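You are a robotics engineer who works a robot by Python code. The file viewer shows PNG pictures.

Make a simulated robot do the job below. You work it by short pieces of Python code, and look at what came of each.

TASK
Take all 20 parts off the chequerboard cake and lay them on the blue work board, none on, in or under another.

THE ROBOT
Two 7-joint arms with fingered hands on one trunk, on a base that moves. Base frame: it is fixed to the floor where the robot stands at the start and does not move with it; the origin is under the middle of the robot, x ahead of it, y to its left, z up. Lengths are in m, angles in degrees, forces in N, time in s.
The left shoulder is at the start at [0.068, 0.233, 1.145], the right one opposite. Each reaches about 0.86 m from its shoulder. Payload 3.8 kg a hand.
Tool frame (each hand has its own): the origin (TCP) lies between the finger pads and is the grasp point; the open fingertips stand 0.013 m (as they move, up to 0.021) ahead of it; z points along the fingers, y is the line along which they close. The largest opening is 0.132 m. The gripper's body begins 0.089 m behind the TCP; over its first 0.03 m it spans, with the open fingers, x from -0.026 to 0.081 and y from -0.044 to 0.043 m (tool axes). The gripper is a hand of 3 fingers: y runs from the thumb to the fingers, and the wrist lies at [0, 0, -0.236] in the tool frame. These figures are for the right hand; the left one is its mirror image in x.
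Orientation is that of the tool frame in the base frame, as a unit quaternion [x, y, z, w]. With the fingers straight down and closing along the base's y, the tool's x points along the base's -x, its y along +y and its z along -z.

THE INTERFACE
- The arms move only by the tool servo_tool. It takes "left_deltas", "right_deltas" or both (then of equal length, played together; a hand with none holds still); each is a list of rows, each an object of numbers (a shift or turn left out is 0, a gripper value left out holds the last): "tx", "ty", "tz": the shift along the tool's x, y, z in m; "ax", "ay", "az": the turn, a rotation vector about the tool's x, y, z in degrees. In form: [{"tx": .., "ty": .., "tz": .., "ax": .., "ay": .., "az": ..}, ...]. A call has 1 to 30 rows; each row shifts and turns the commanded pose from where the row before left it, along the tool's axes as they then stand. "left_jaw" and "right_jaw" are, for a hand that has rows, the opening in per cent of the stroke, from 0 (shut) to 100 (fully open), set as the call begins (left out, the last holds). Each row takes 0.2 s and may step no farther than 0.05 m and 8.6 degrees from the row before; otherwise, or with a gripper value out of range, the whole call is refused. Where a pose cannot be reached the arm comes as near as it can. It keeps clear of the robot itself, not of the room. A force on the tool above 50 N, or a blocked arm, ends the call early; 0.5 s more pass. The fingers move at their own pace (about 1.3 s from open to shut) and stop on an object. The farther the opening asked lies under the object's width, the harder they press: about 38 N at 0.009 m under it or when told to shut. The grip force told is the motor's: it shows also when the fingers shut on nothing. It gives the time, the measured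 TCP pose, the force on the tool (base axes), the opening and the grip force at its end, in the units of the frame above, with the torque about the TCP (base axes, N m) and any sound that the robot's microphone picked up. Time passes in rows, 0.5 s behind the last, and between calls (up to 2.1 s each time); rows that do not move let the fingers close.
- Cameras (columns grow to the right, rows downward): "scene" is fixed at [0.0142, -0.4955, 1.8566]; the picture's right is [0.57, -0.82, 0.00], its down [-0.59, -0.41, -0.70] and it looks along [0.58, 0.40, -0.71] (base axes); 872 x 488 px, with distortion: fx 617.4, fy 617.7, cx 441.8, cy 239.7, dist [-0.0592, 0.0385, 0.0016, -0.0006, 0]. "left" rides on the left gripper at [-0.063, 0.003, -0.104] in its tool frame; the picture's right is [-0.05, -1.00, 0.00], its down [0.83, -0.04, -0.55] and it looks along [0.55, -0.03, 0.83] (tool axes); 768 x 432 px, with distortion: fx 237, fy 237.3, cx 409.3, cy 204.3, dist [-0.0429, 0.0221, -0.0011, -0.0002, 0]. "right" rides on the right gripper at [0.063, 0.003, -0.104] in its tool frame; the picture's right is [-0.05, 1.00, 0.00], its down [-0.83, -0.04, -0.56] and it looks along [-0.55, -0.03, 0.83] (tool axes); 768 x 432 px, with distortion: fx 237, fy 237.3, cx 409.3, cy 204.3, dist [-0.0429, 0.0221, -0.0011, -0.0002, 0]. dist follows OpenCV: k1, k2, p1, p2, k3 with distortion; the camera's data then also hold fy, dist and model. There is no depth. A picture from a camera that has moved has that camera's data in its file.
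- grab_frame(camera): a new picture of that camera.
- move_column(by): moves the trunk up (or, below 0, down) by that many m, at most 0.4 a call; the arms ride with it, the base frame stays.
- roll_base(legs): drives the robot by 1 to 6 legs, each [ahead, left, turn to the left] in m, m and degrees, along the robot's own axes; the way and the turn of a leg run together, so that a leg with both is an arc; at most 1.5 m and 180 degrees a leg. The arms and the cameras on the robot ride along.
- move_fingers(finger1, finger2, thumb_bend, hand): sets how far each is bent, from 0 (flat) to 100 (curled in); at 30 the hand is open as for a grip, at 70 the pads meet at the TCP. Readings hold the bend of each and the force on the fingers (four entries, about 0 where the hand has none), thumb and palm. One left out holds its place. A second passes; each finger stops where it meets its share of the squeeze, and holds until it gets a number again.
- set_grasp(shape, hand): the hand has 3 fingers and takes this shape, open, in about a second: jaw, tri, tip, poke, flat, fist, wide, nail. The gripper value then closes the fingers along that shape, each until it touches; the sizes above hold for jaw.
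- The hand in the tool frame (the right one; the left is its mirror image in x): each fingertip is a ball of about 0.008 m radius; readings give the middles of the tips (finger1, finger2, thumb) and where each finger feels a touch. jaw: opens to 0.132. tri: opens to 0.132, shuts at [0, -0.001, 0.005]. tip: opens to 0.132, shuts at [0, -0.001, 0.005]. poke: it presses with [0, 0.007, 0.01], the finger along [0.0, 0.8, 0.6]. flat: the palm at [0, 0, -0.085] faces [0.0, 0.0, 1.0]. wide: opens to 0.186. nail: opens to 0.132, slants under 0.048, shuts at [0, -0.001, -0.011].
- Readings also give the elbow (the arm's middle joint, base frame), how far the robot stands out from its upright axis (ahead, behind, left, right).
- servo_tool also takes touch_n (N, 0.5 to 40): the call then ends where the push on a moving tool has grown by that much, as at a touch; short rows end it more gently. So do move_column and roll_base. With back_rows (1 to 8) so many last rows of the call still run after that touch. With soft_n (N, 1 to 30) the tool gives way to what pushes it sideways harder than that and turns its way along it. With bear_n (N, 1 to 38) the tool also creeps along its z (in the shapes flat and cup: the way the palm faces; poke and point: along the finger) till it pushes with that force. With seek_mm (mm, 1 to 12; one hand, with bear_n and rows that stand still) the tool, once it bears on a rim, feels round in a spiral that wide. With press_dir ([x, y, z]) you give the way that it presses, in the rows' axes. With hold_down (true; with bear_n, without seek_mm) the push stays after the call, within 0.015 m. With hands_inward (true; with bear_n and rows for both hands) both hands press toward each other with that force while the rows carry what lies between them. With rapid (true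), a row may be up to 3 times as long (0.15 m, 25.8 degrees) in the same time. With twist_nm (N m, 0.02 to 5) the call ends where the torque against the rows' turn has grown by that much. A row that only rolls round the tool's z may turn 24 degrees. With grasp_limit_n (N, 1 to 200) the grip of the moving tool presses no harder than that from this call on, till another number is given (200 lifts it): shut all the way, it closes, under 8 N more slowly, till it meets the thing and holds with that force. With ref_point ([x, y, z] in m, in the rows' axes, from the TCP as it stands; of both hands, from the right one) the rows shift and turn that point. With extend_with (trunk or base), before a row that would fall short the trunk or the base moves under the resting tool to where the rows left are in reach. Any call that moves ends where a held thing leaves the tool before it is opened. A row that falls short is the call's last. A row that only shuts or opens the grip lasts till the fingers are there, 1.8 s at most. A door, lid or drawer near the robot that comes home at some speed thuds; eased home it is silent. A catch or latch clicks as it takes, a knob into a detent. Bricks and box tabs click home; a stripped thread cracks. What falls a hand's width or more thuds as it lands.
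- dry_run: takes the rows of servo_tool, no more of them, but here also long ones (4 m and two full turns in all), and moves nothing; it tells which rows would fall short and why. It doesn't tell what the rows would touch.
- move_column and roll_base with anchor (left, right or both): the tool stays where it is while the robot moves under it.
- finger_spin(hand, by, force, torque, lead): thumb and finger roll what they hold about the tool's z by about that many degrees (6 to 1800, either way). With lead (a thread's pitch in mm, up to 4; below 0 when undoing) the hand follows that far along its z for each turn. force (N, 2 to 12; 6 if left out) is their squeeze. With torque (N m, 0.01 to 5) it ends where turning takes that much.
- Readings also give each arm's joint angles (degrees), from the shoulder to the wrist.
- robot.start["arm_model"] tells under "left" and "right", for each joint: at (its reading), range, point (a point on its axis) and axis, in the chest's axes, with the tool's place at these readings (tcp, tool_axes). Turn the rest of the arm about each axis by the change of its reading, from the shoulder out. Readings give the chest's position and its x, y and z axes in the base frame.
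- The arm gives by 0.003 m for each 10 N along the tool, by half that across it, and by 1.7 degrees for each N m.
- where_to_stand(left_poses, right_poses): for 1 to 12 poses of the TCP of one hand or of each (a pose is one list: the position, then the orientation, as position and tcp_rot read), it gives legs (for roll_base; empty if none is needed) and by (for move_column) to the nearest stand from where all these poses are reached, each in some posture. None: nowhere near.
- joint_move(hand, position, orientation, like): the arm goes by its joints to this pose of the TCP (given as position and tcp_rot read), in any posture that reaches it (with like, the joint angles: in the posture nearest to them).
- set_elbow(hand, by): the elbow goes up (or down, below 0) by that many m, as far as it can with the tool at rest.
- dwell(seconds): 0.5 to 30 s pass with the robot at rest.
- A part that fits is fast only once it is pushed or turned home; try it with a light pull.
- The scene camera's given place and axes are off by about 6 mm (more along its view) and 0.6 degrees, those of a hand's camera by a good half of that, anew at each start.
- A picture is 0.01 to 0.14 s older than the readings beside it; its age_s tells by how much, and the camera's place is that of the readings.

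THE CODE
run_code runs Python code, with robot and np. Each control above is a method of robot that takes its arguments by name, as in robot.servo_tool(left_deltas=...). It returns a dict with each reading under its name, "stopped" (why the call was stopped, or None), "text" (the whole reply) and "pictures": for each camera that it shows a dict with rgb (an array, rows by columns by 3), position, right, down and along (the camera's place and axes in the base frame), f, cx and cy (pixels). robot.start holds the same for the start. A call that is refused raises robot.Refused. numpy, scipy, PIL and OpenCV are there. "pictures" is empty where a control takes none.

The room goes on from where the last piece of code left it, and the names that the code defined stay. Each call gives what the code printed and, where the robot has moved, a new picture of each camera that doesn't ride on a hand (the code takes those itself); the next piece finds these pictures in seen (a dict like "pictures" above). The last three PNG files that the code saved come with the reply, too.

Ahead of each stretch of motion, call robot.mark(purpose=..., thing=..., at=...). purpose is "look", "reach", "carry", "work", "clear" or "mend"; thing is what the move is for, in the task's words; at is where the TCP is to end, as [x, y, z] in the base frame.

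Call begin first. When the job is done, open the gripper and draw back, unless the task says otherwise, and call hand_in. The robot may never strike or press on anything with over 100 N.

Request:
begin()

```text
The code runs in /workdir/runs/start0.
time: 0.0
left_position: [0.5414, 0.0489, 1.0392]
left_tcp_rot: [-0.002, 1.0, 0.0, -0.001]
left_force: [-0.3, -0.2, -0.5]
left_torque: [-0.04, 0.01, -0.03]
left_finger_gap: 0.1321
left_gripper_force: 0.0
left_shape: jaw
left_bend: [30.0, 30.0, 30.0]
left_finger forces: [0.1, 0.1, 0.0, 0.0, 0.1, 0.0]
left_fingertips: [[-0.012, 0.073, 0.0044], [0.0124, 0.0746, 0.0046], [-0.001, -0.075, 0.0044]]
left_joint angles: [127.1, 43.5, -86.3, 76.3, -68.3, 91.0, -30.7]
left_elbow: [0.3654, 0.2917, 1.2618]
right_position: [0.3066, -0.211, 1.0615]
right_tcp_rot: [-0.001, 1.0, 0.0, 0.0]
right_force: [-0.1, 0.5, 0.1]
right_torque: [0.01, 0.01, 0.01]
right_finger_gap: 0.1321
right_gripper_force: 0.0
right_shape: jaw
right_bend: [30.0, 30.0, 30.0]
right_finger forces: [0.0, 0.0, 0.0, 0.0, 0.1, 0.1]
right_fingertips: [[0.0124, 0.0731, 0.0056], [-0.0121, 0.074, 0.0054], [0.0003, -0.0754, 0.0038]]
right_joint angles: [18.3, 146.7, 24.3, 130.2, -35.3, 67.3, 137.9]
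right_elbow: [0.1037, -0.4084, 1.3906]
trunk travel left (down, up): [-0.425, 0.057]
robot x, y, heading: [0.0013, 0.0022, 0.0]
stands out: [0.628, 0.28, 0.361, 0.486]
chest position: [0.0217, -0.0002, 1.1275]
chest axes: [[0.9395, 0.0, -0.3425], [0.0, 1.0, 0.0], [0.3425, 0.0, 0.9395]]
at 0 s; pictures: scene
```

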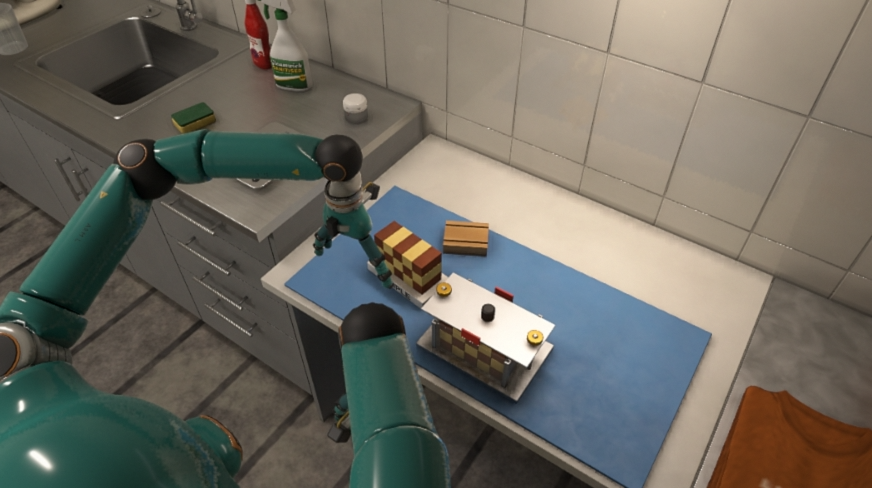

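```python
from PIL import Image
import cv2
print(robot.start.keys())
P={}
for c in ['scene','left','right']:
    r=robot.grab_frame(camera=c)
    p=r['pictures'][c]
    P[c]=p
    print(c,{k:v for k,v in p.items() if k!='rgb'})
im=Image.fromarray(P['scene']['rgb']).crop((340,190,600,420)).resize((1300,1150),Image.LANCZOS); im.save('z.png')
Image.fromarray(P['left']['rgb']).resize((1536,864),Image.LANCZOS).save('l.png')
Image.fromarray(P['right']['rgb']).resize((1536,864),Image.LANCZOS).save('r.png')
print(r['text'])
print(robot.start['arm_model'])
```

```text
dict_keys(['stopped', 'text', 'time', 'left_position', 'left_tcp_rot', 'left_force', 'left_torque', 'left_finger_gap', 'left_gripper_force', 'left_shape', 'left_bend', 'left_finger forces', 'left_fingertips', 'left_joint angles', 'left_elbow', 'right_position', 'right_tcp_rot', 'right_force', 'right_torque', 'right_finger_gap', 'right_gripper_force', 'right_shape', 'right_bend', 'right_finger forces', 'right_fingertips', 'right_joint angles', 'right_elbow', 'trunk travel left (down, up)', 'robot x, y, heading', 'stands out', 'chest position', 'chest axes', 'pictures', 'arm_model'])
scene {'position': array([ 0.0142, -0.4955,  1.8566]), 'right': array([ 0.5686, -0.8226,  0.    ]), 'down': array([-0.5874, -0.406 , -0.7001]), 'along': array([ 0.5759,  0.398 , -0.7141]), 'f': 617.4, 'cx': 441.8, 'cy': 239.7, 'fy': 617.7, 'dist': array([-0.0592,  0.0385,  0.0016, -0.0006,  0.    ]), 'model': 'radial', 'age_s': 0.051}
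left {'position': array([0.6043, 0.0521, 1.1447]), 'right': array([ 5.280e-02, -9.986e-01,  9.000e-04]), 'down': array([-0.83  , -0.0434,  0.556 ]), 'along': array([-0.5552, -0.0301, -0.8312]), 'f': 237.0, 'cx': 409.3, 'cy': 204.3, 'fy': 237.3, 'dist': array([-0.0429,  0.0221, -0.0011, -0.0002,  0.    ]), 'model': 'radial', 'age_s': 0.028}
right {'position': array([ 0.2432, -0.2091,  1.1651]), 'right': array([ 5.170e-02,  9.987e-01, -2.000e-04]), 'down': array([ 0.83  , -0.0429,  0.5562]), 'along': array([ 0.5554, -0.029 , -0.8311]), 'f': 237.0, 'cx': 409.3, 'cy': 204.3, 'fy': 237.3, 'dist': array([-0.0429,  0.0221, -0.0011, -0.0002,  0.    ]), 'model': 'radial', 'age_s': 0.046}
taken
{'left': {'at': [127.12, 43.48, -86.32, 76.29, -68.28, 90.97, -30.67], 'range': [[-66.0, 170.0], [-23.0, 147.0], [-147.0, 147.0], [2.0, 144.0], [-164.0, 164.0], [-115.0, 115.0], [-172.0, 172.0]], 'point': [[0.02, 0.1739, 0.0], [0.0363, 0.2332, 0.0312], [0.1054, 0.2587, 0.0939], [0.276, 0.2901, 0.2412], [0.3395, 0.2225, 0.2778], [0.4355, 0.0486, 0.3166], [0.4544, 0.0486, 0.265]], 'axis': [[0.0, -0.9553, -0.2955], [-0.6034, -0.2357, 0.7618], [-0.7149, -0.2634, -0.6478], [0.6249, 0.1752, -0.7608], [-0.4743, 0.8592, -0.1917], [0.8073, 0.5114, 0.2944], [-0.343, 0.0006, 0.9394]], 'slides': [False, False, False, False, False, False, False], 'tcp': [0.5166, 0.0485, 0.0946], 'tool_axes': [[-0.9394, -0.0015, -0.343], [-0.0012, 1.0, -0.0011], [0.343, -0.0006, -0.9394]]}, 'right': {'at': [18.29, 146.68, 24.28, 130.24, -35.26, 67.29, 137.88], 'range': [[-66.0, 170.0], [-23.0, 147.0], [-147.0, 147.0], [2.0, 144.0], [-164.0, 164.0], [-115.0, 115.0], [-172.0, 172.0]], 'point': [[0.02, -0.1739, 0.0], [0.0264, -0.2426, 0.001], [0.0071, -0.2967, 0.0788], [-0.0153, -0.4103, 0.2748], [0.0628, -0.3496, 0.2879],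 [0.2072, -0.2112, 0.2574], [0.2261, -0.2112, 0.2057]], 'axis': [[0.0, -0.9553, 0.2955], [-0.9495, -0.0928, -0.2999], [-0.1996, -0.5589, 0.8049], [-0.6112, 0.713, 0.3435], [0.7136, 0.6842, -0.1506], [-0.6968, 0.6706, -0.2547], [0.3431, -0.0003, -0.9393]], 'slides': [False, False, False, False, False, False, False], 'tcp': [0.2883, -0.2112, 0.0354], 'tool_axes': [[-0.9393, -0.0001, -0.3431], [0.0, 1.0, -0.0003], [0.3431, -0.0003, -0.9393]]}}
at 0 s; pictures: z.png, l.png, r.png
```

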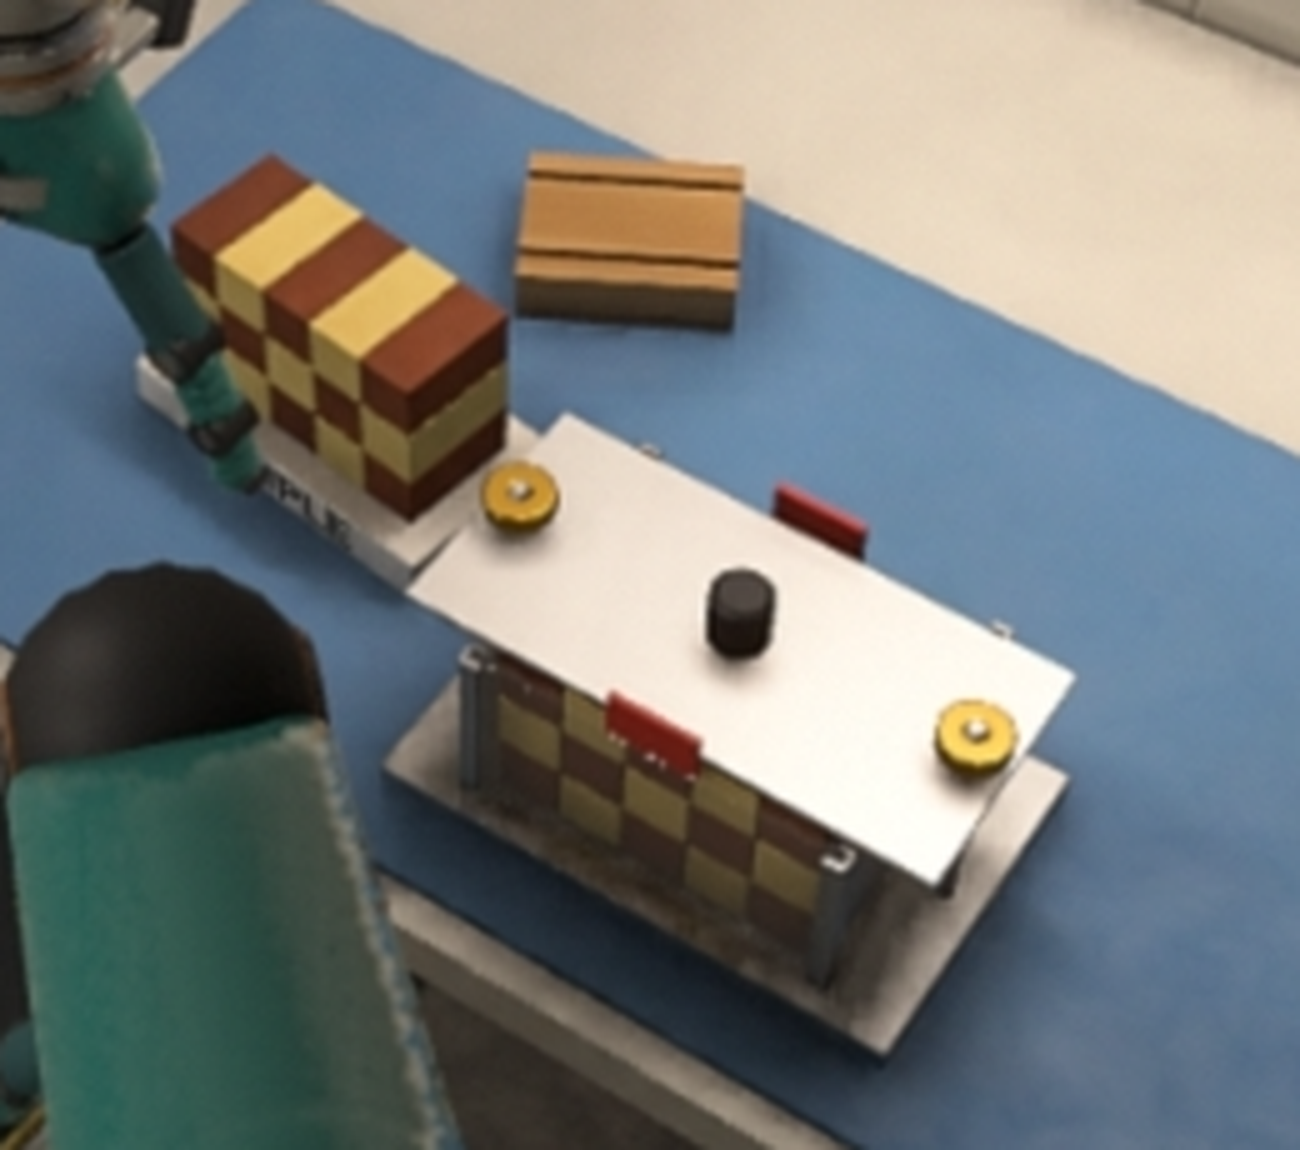

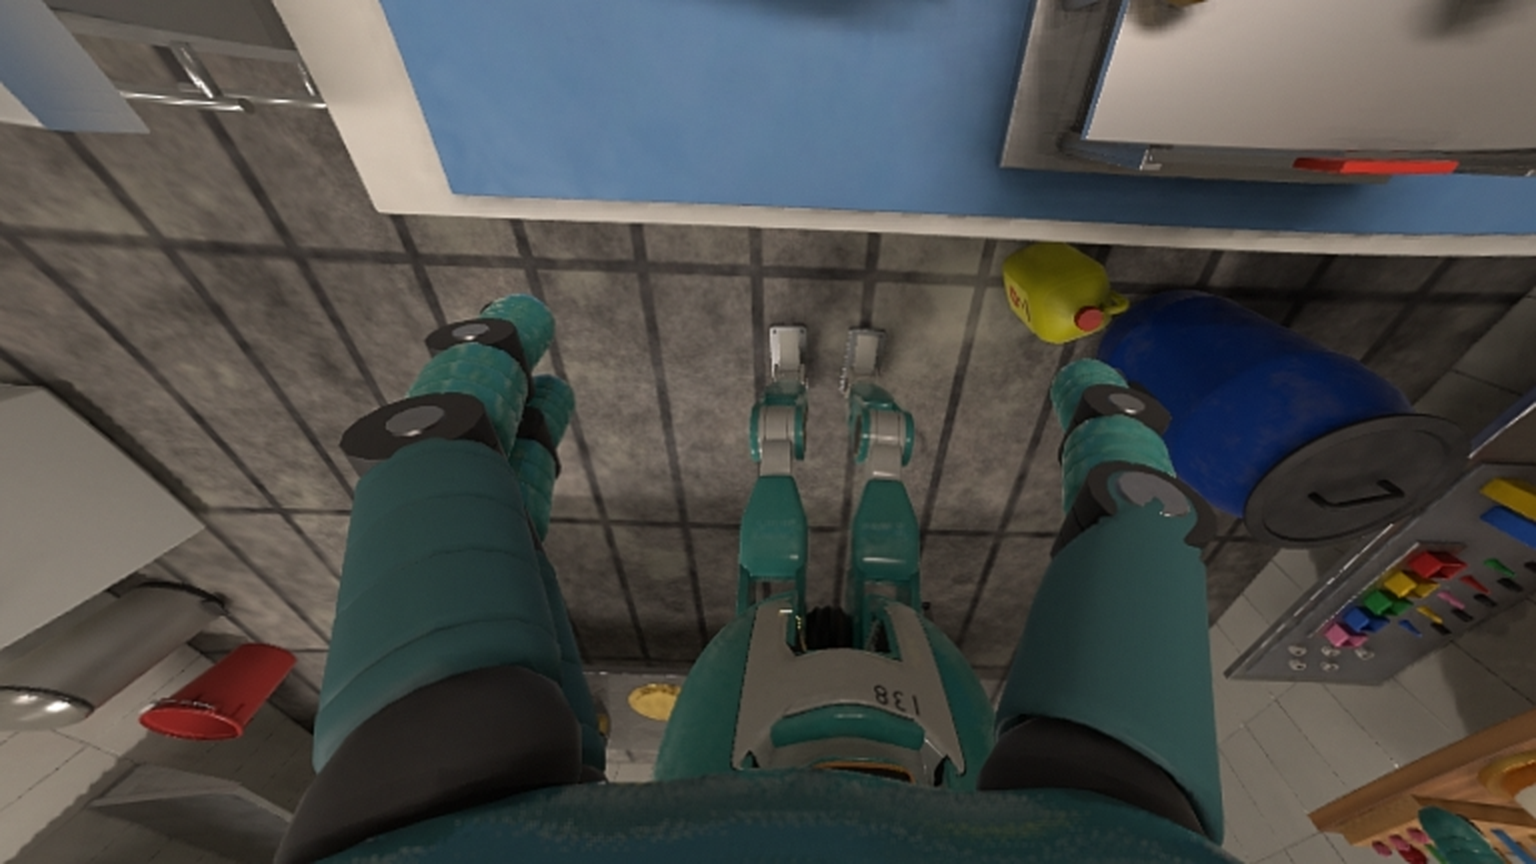

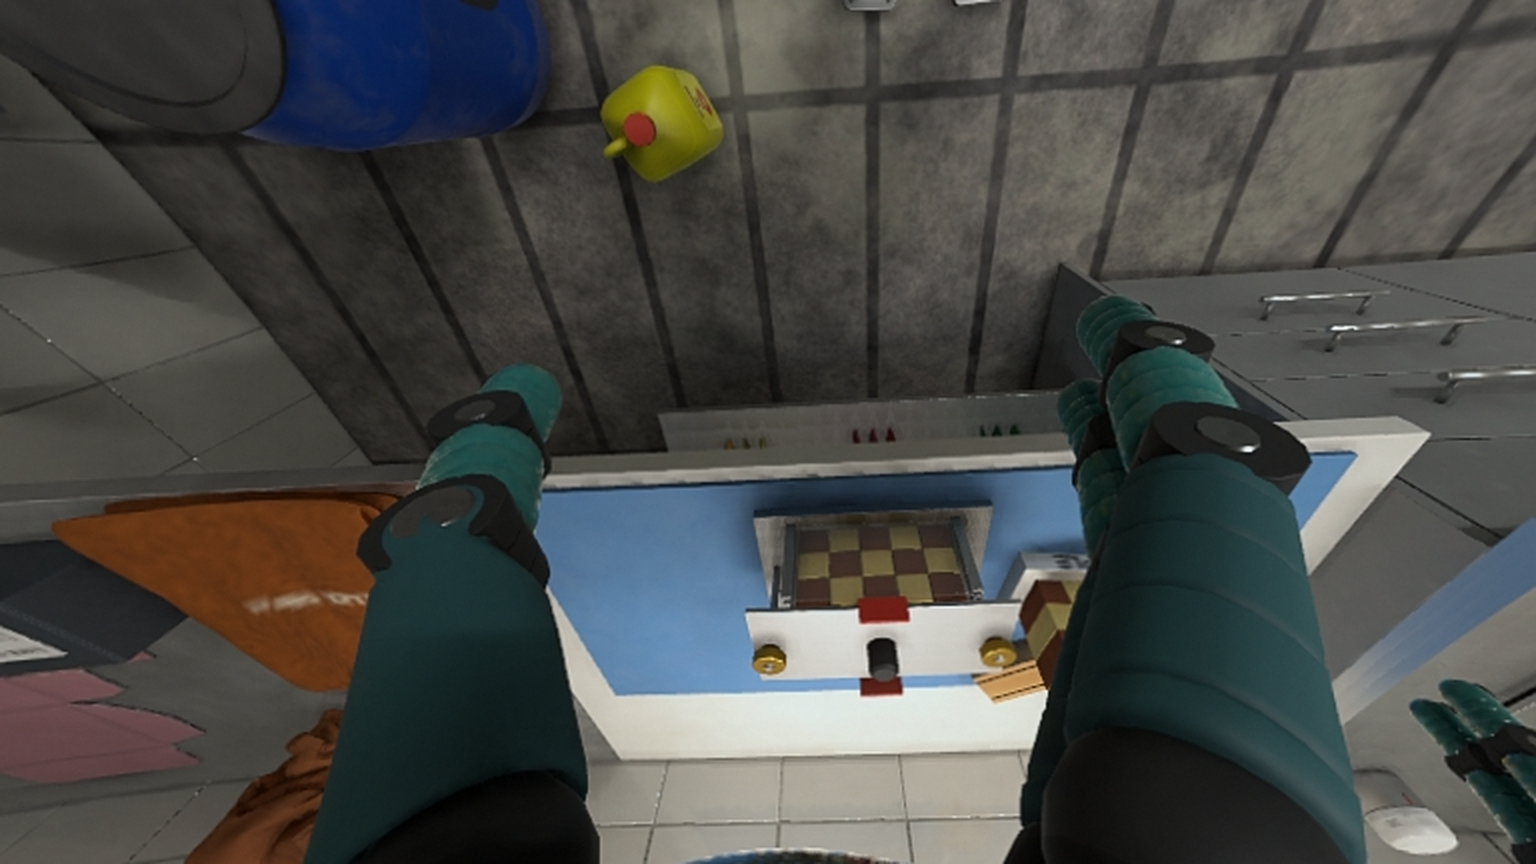

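```python
from PIL import ImageDraw
from scipy.spatial.transform import Rotation as Rot
def KD(p):
    return np.array([[p['f'],0,p['cx']],[0,p['fy'],p['cy']],[0,0,1.]]), np.array(p['dist'],float)
def ray(p,u,v):
    K,D=KD(p)
    x,y=cv2.undistortPointsIter(np.array([[[u,v]]],float),K,D,None,None,(3,100,1e-10))[0,0]
    d=np.array(p['right'])*x+np.array(p['down'])*y+np.array(p['along'])
    return np.array(p['position'],float),d/np.linalg.norm(d)
def onz(p,u,v,z):
    o,d=ray(p,u,v); return o+d*(z-o[2])/d[2]
def proj(p,X):
    X=np.atleast_2d(np.array(X,float))-p['position']
    Rm=np.array([p['right'],p['down'],p['along']])
    c=X@Rm.T
    K,D=KD(p)
    return cv2.projectPoints(c,np.zeros(3),np.zeros(3),K,D)[0][:,0]
def tri(obs):
    A=np.zeros((3,3));b=np.zeros(3);rs=[]
    for p,u,v in obs:
        o,d=ray(p,u,v);M=np.eye(3)-np.outer(d,d);A+=M;b+=M@o;rs.append((o,M))
    X=np.linalg.solve(A,b)
    return X,[round(float(np.linalg.norm(M@(X-o))),4) for o,M in rs]
def zoom(p,box,s,name,grid=10,pts=None,gain=1.0,lines=None):
    a=p['rgb']
    if gain!=1: a=(255*(a/255.)**(1/gain)).astype(np.uint8)
    im=Image.fromarray(a).crop(box).resize(((box[2]-box[0])*s,(box[3]-box[1])*s),Image.BICUBIC)
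    d=ImageDraw.Draw(im)
    f=lambda u,v:((u-box[0]+.5)*s,(v-box[1]+.5)*s)
    if grid:
        for u in range((box[0]//grid+1)*grid,box[2],grid):
            x=f(u,0)[0]; d.line([x,0,x,8],fill=(0,255,0)); d.text((x+2,8),str(u),fill=(0,255,0))
            for v in range((box[1]//grid+1)*grid,box[3],grid):
                y=f(0,v)[1]; d.ellipse([x-1,y-1,x+1,y+1],fill=(0,255,0))
        for v in range((box[1]//grid+1)*grid,box[3],grid):
            y=f(0,v)[1]; d.line([0,y,8,y],fill=(0,255,0)); d.text((10,y-5),str(v),fill=(0,255,0))
    if pts is not None:
        for u,v in proj(p,pts):
            x,y=f(u,v); d.line([x-6,y,x+6,y],fill=(255,0,255)); d.line([x,y-6,x,y+6],fill=(255,0,255))
    if lines is not None:
        for a_,b_ in lines:
            q=proj(p,np.linspace(a_,b_,8)); d.line([f(*k) for k in q],fill=(0,255,255))
    im.save(name)
np.set_printoptions(precision=4,suppress=True,linewidth=160)
P0=dict(P)
zoom(P['scene'],(405,262,565,408),8,'a.png',gain=1.3)
zoom(P['right'],(360,235,540,360),8,'b.png',gain=1.3)
zoom(P['left'],(485,0,768,130),5,'c.png',gain=1.3)
```

```text
at 0 s; pictures: a.png, b.png, c.png
```

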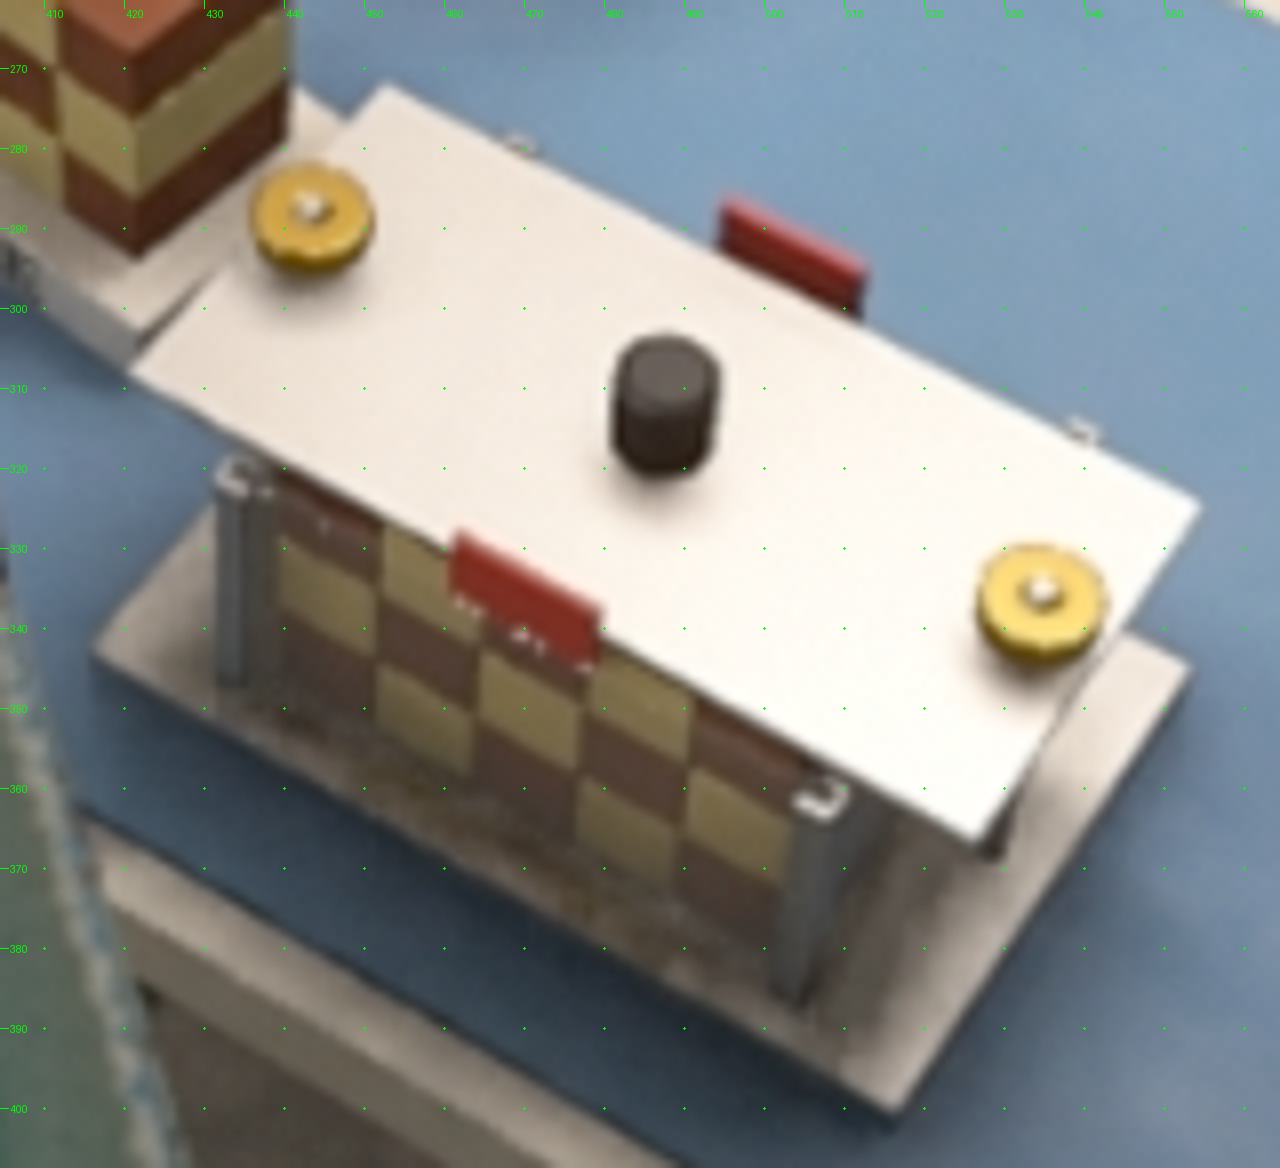

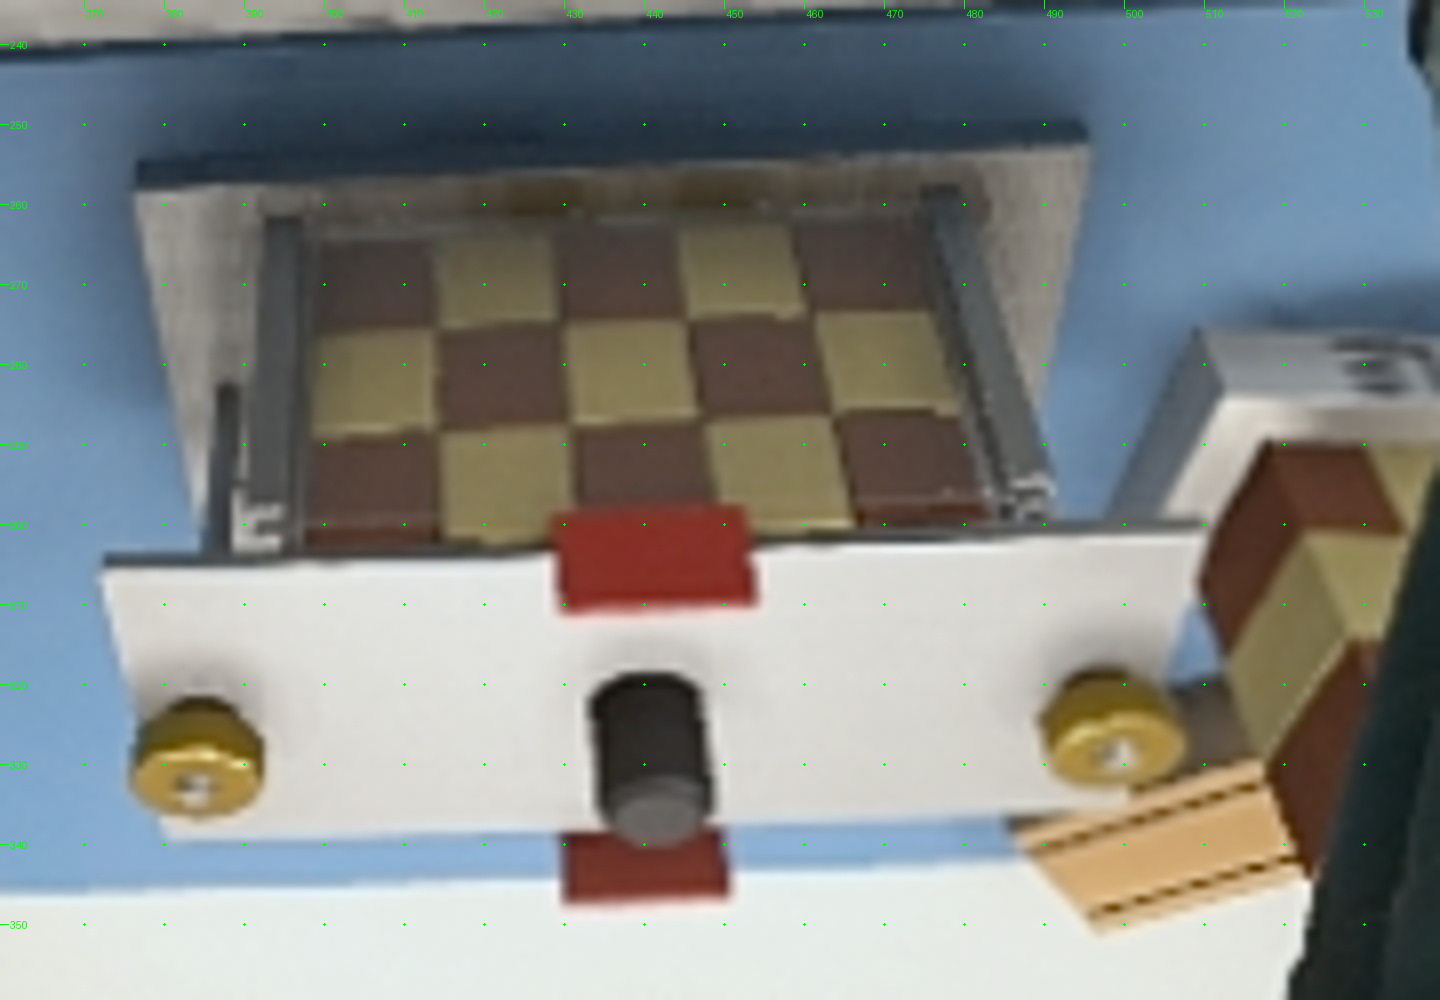

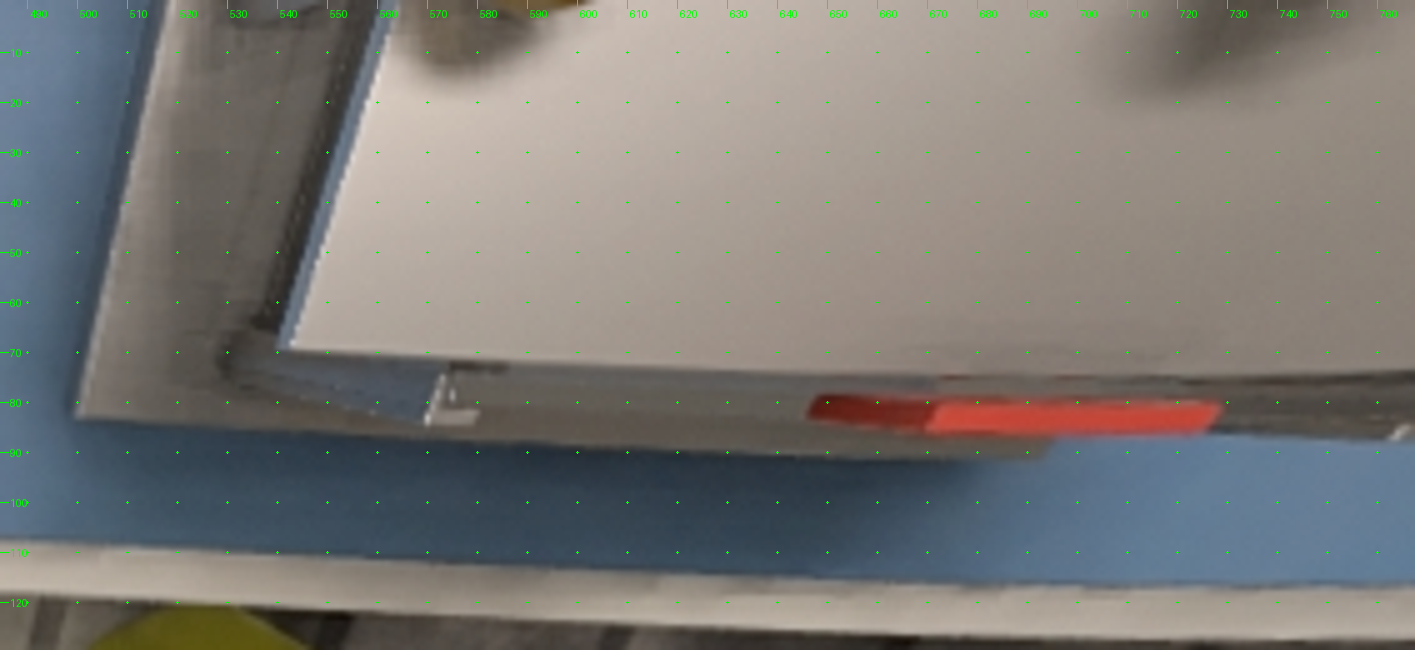

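```python
S,R_,L_=P0['scene'],P0['right'],P0['left']
pts={
'lid_nearL':[(S,420.5,307.8),(R_,509.7,301),(L_,542.5,69)],
'lid_nearR':[(S,526.3,366.5),(R_,372.2,305.7)],
'lid_farR':[(S,554.7,324.8),(R_,380.3,339.5)],
'base_nearL':[(S,416,342.5),(R_,495.8,252.5),(L_,499.8,82.8)],
'base_nearR':[(S,516.3,400.3),(R_,376.3,258.3),(L_,693.5,91.5)],
'studL':[(S,443.2,287.2),(R_,498.8,328.8)],
'studR':[(S,534.7,335),(R_,383.8,333.2)],
'knobtop':[(S,487.8,307.8),(R_,441.3,335.8)],
'tabN_L':[(S,462,328.3),(R_,454,310),(L_,671,83)],
'tabN_R':[(S,479.5,337.7),(R_,429.3,311),(L_,727,83.5)],
'tabF_L':[(S,495.5,286.3),(R_,450.7,346.5)],
'tabF_R':[(S,512.8,294.8),(R_,430,347.5)],
'postNL':[(S,432,322),(R_,490.5,295.5),(L_,570,84)],
'board_nearL':[(S,284.5,285),(R_,678,226),(L_,226.5,96.5)],
'board_farR':[(S,711.5,334),(R_,308,347.5)],
}
for k,o in pts.items():
    print(k,*tri(o))
    if len(o)==3: print('    hands only',*tri(o[1:]))
zoom(S,(270,170,530,330),5,'a.png',gain=1.3)
zoom(S,(480,240,780,488),4,'b.png',gain=1.3,grid=20)
```

```text
lid_nearL [ 0.5942 -0.0552  0.9324] [0.008, 0.0077, 0.0023]
    hands only [ 0.5981 -0.0582  0.9308] [0.0036, 0.0036]
lid_nearR [ 0.5773 -0.2835  0.9481] [0.0016, 0.0016]
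lid_farR [ 0.684  -0.2833  0.9481] [0.0021, 0.0021]
base_nearL [ 0.5743 -0.0552  0.8421] [0.0074, 0.0068, 0.0018]
    hands only [ 0.5776 -0.0578  0.8405] [0.0032, 0.0032]
base_nearR [ 0.5746 -0.2834  0.8449] [0.0074, 0.0068, 0.004]
    hands only [ 0.5792 -0.2889  0.8413] [0.0029, 0.0029]
studL [ 0.633  -0.0767  0.9622] [0.0057, 0.0057]
studR [ 0.6317 -0.269   0.9643] [0.0028, 0.0028]
knobtop [ 0.6312 -0.1737  0.9717] [0.0044, 0.0044]
tabN_L [ 0.5899 -0.1503  0.9465] [0.0069, 0.007, 0.003]
    hands only [ 0.5938 -0.1535  0.945 ] [0.0036, 0.0036]
tabN_R [ 0.5895 -0.1888  0.9475] [0.0074, 0.0074, 0.0035]
    hands only [ 0.5938 -0.1934  0.9453] [0.0034, 0.0034]
tabF_L [ 0.6914 -0.1543  0.9607] [0.0041, 0.0041]
tabF_R [ 0.6909 -0.1918  0.9617] [0.0039, 0.0039]
postNL [ 0.5845 -0.0874  0.9253] [0.0074, 0.0077, 0.0028]
    hands only [ 0.5886 -0.0895  0.9248] [0.0042, 0.0042]
board_nearL [0.5411 0.2812 0.8249] [0.0056, 0.0048, 0.0013]
    hands only [0.5429 0.2762 0.8287] [0.0008, 0.0008]
board_farR [ 0.9209 -0.5289  0.8466] [0.0016, 0.0016]
at 0 s; pictures: a.png, b.png
```

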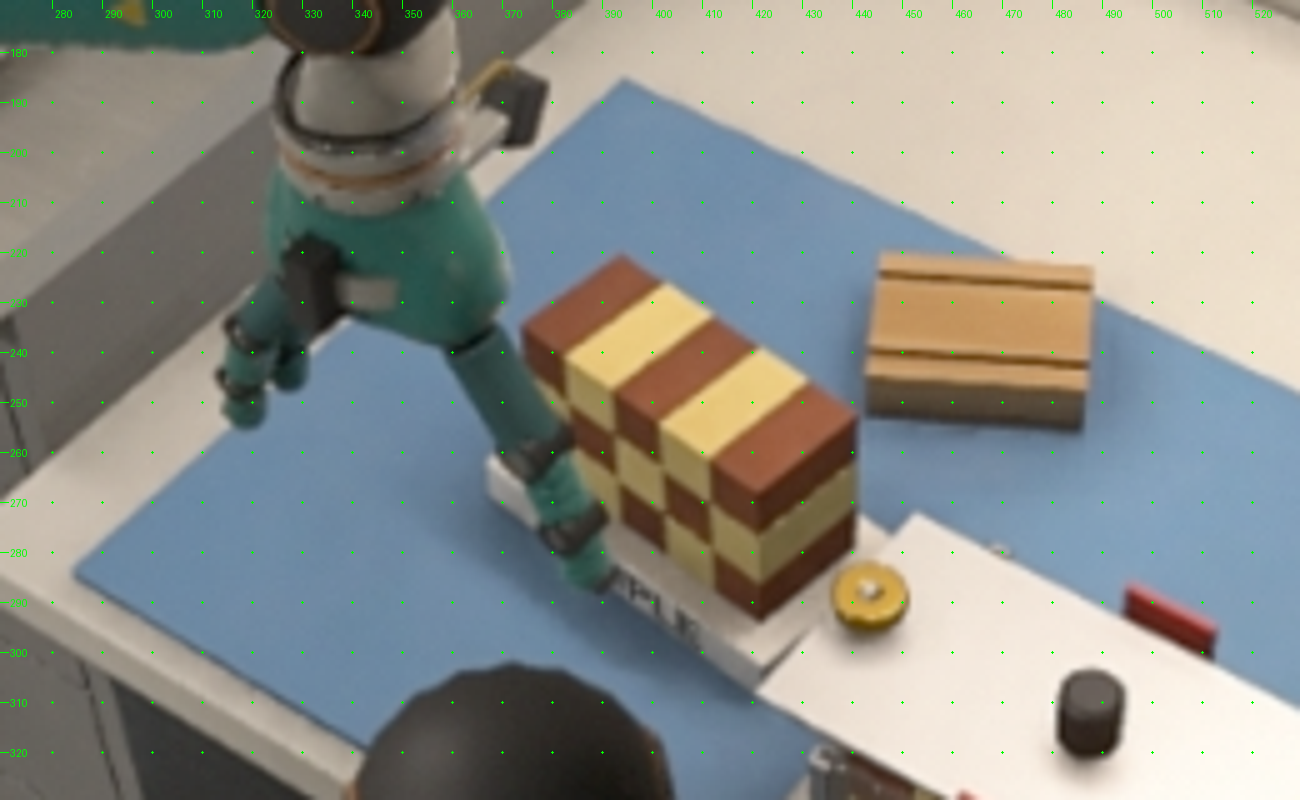

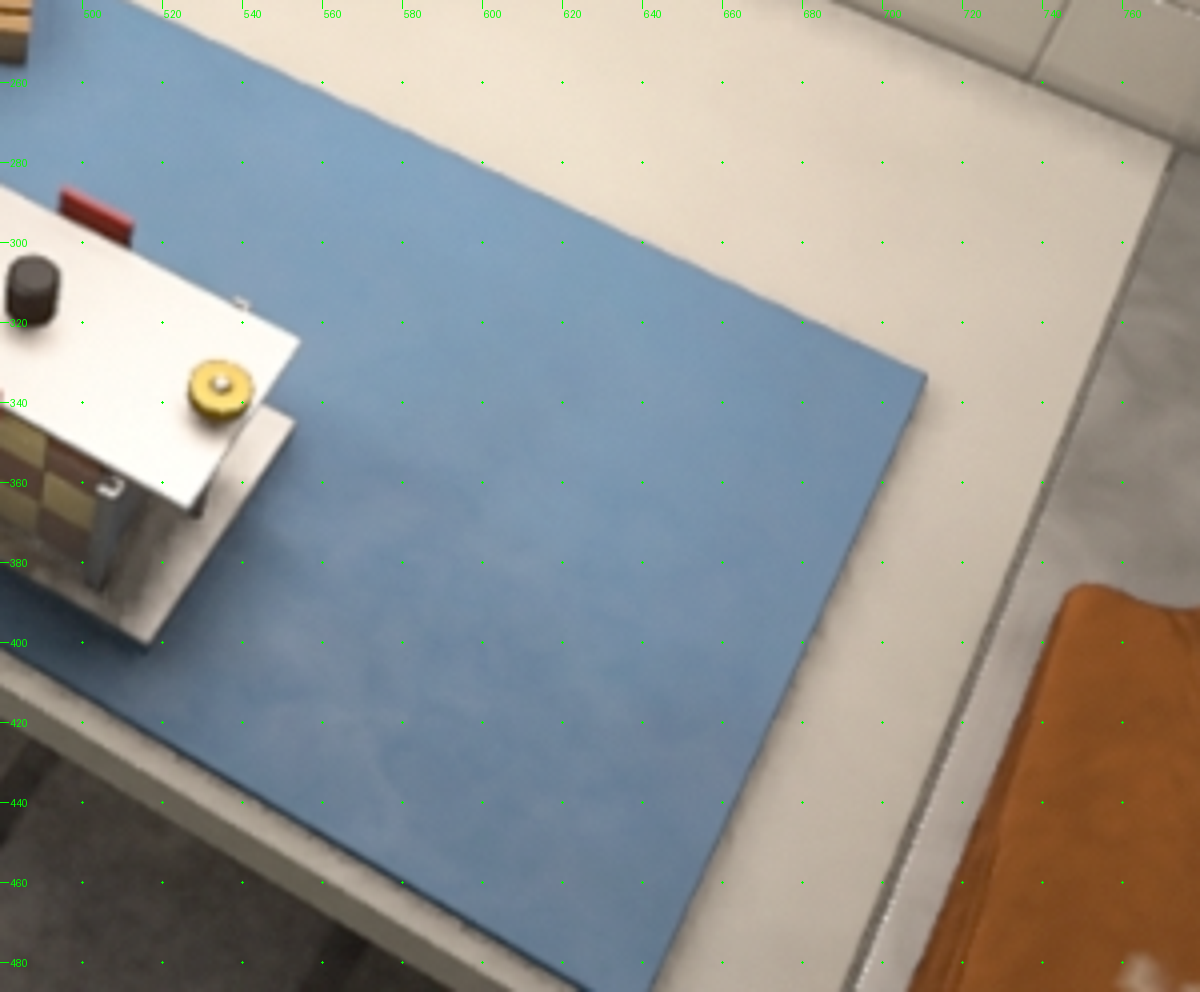

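```python
st=robot.start
def pose(r,h): return np.array(r[h+'_position'],float),Rot.from_quat(r[h+'_tcp_rot']).as_matrix()
def tips(r,h):
    p,Rm=pose(r,h); return p+np.array(r[h+'_fingertips'])@Rm.T
TL,TR=tips(st,'left'),tips(st,'right')
zoom(S,(300,220,410,300),10,'a.png',pts=TL,gain=1.4)
zoom(R_,(200,130,768,400),2,'b.png',pts=np.vstack([TR,TL]),gain=1.4,grid=20)
zoom(L_,(200,130,620,260),3,'c.png',pts=TL,gain=1.4,grid=20)
print(proj(S,TL),proj(R_,TR),proj(R_,TL),proj(L_,TL))
```

```text
[[333.1171 244.1154]
 [323.6166 251.7217]
 [392.7698 282.2869]] [[556.5896 161.0151]
 [545.6829 202.0934]
 [272.5874 196.9486]] [[713.2691 353.5313]
 [731.3705 343.3334]
 [579.817  348.974 ]] [[265.1272 161.1169]
 [274.8767 201.4561]
 [546.0581 192.1587]]
at 0 s; pictures: a.png, b.png, c.png
```

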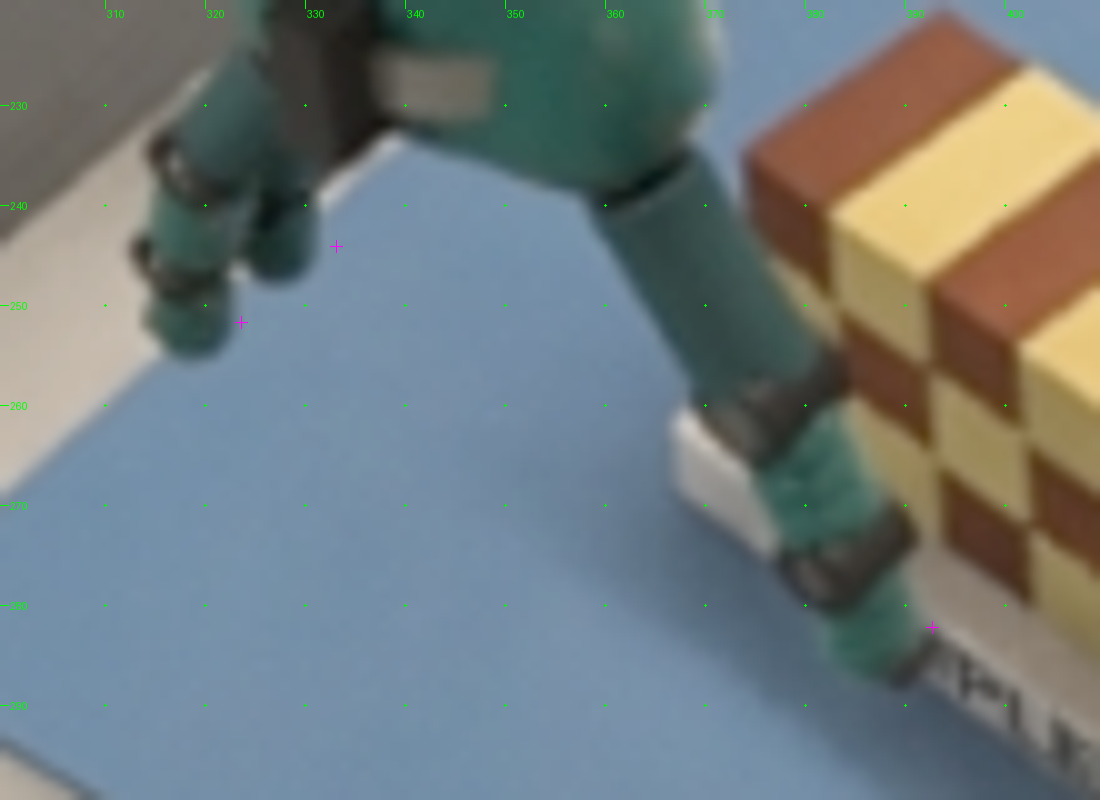

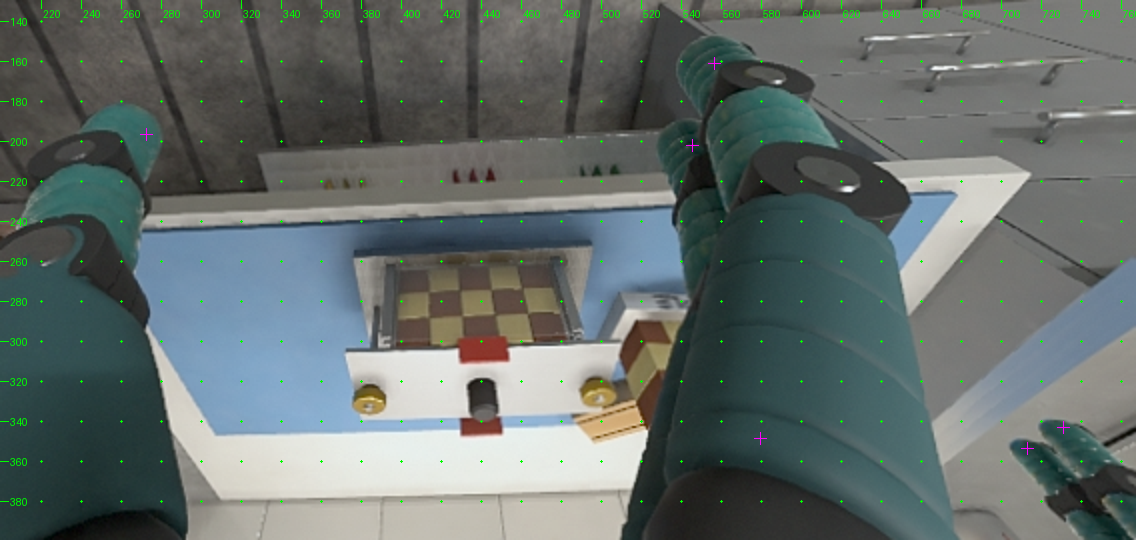

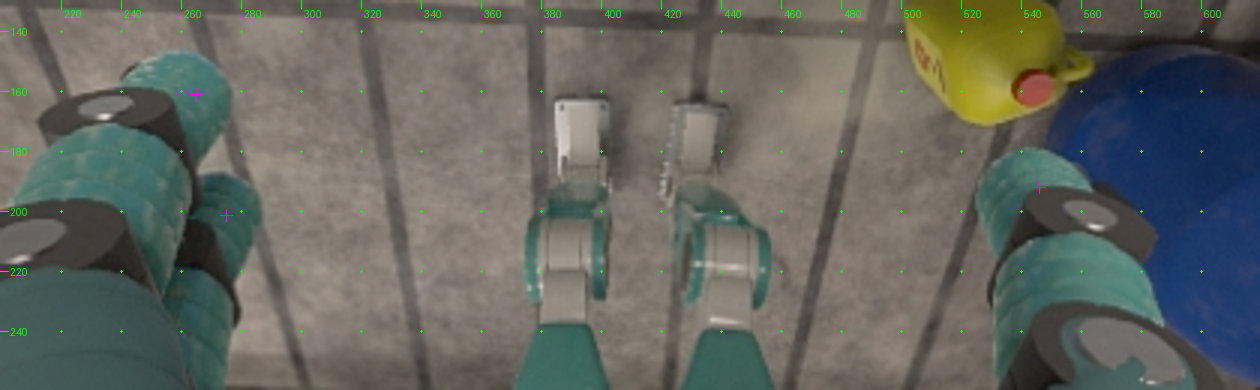

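```python
def montage(items,name,s=8,gain=1.4,grid=10):
    ims=[]
    for p,box in items:
        zoom(p,box,s,'_t.bmp',gain=gain,grid=grid); ims.append(Image.open('_t.bmp').copy())
    W=sum(i.width for i in ims);H=max(i.height for i in ims)
    o=Image.new('RGB',(W,H));x=0
    for i in ims:o.paste(i,(x,0));x+=i.width
    o.save(name)
montage([(R_,(235,170,295,230)),(R_,(520,138,585,228)),(R_,(695,328,750,378))],'a.png')
montage([(L_,(235,138,300,228)),(L_,(515,170,575,230)),(L_,(175,80,240,120))],'b.png')
montage([(R_,(640,200,720,250)),(R_,(295,330,335,390))],'c.png')
```

```text
at 0 s; pictures: a.png, b.png, c.png
```

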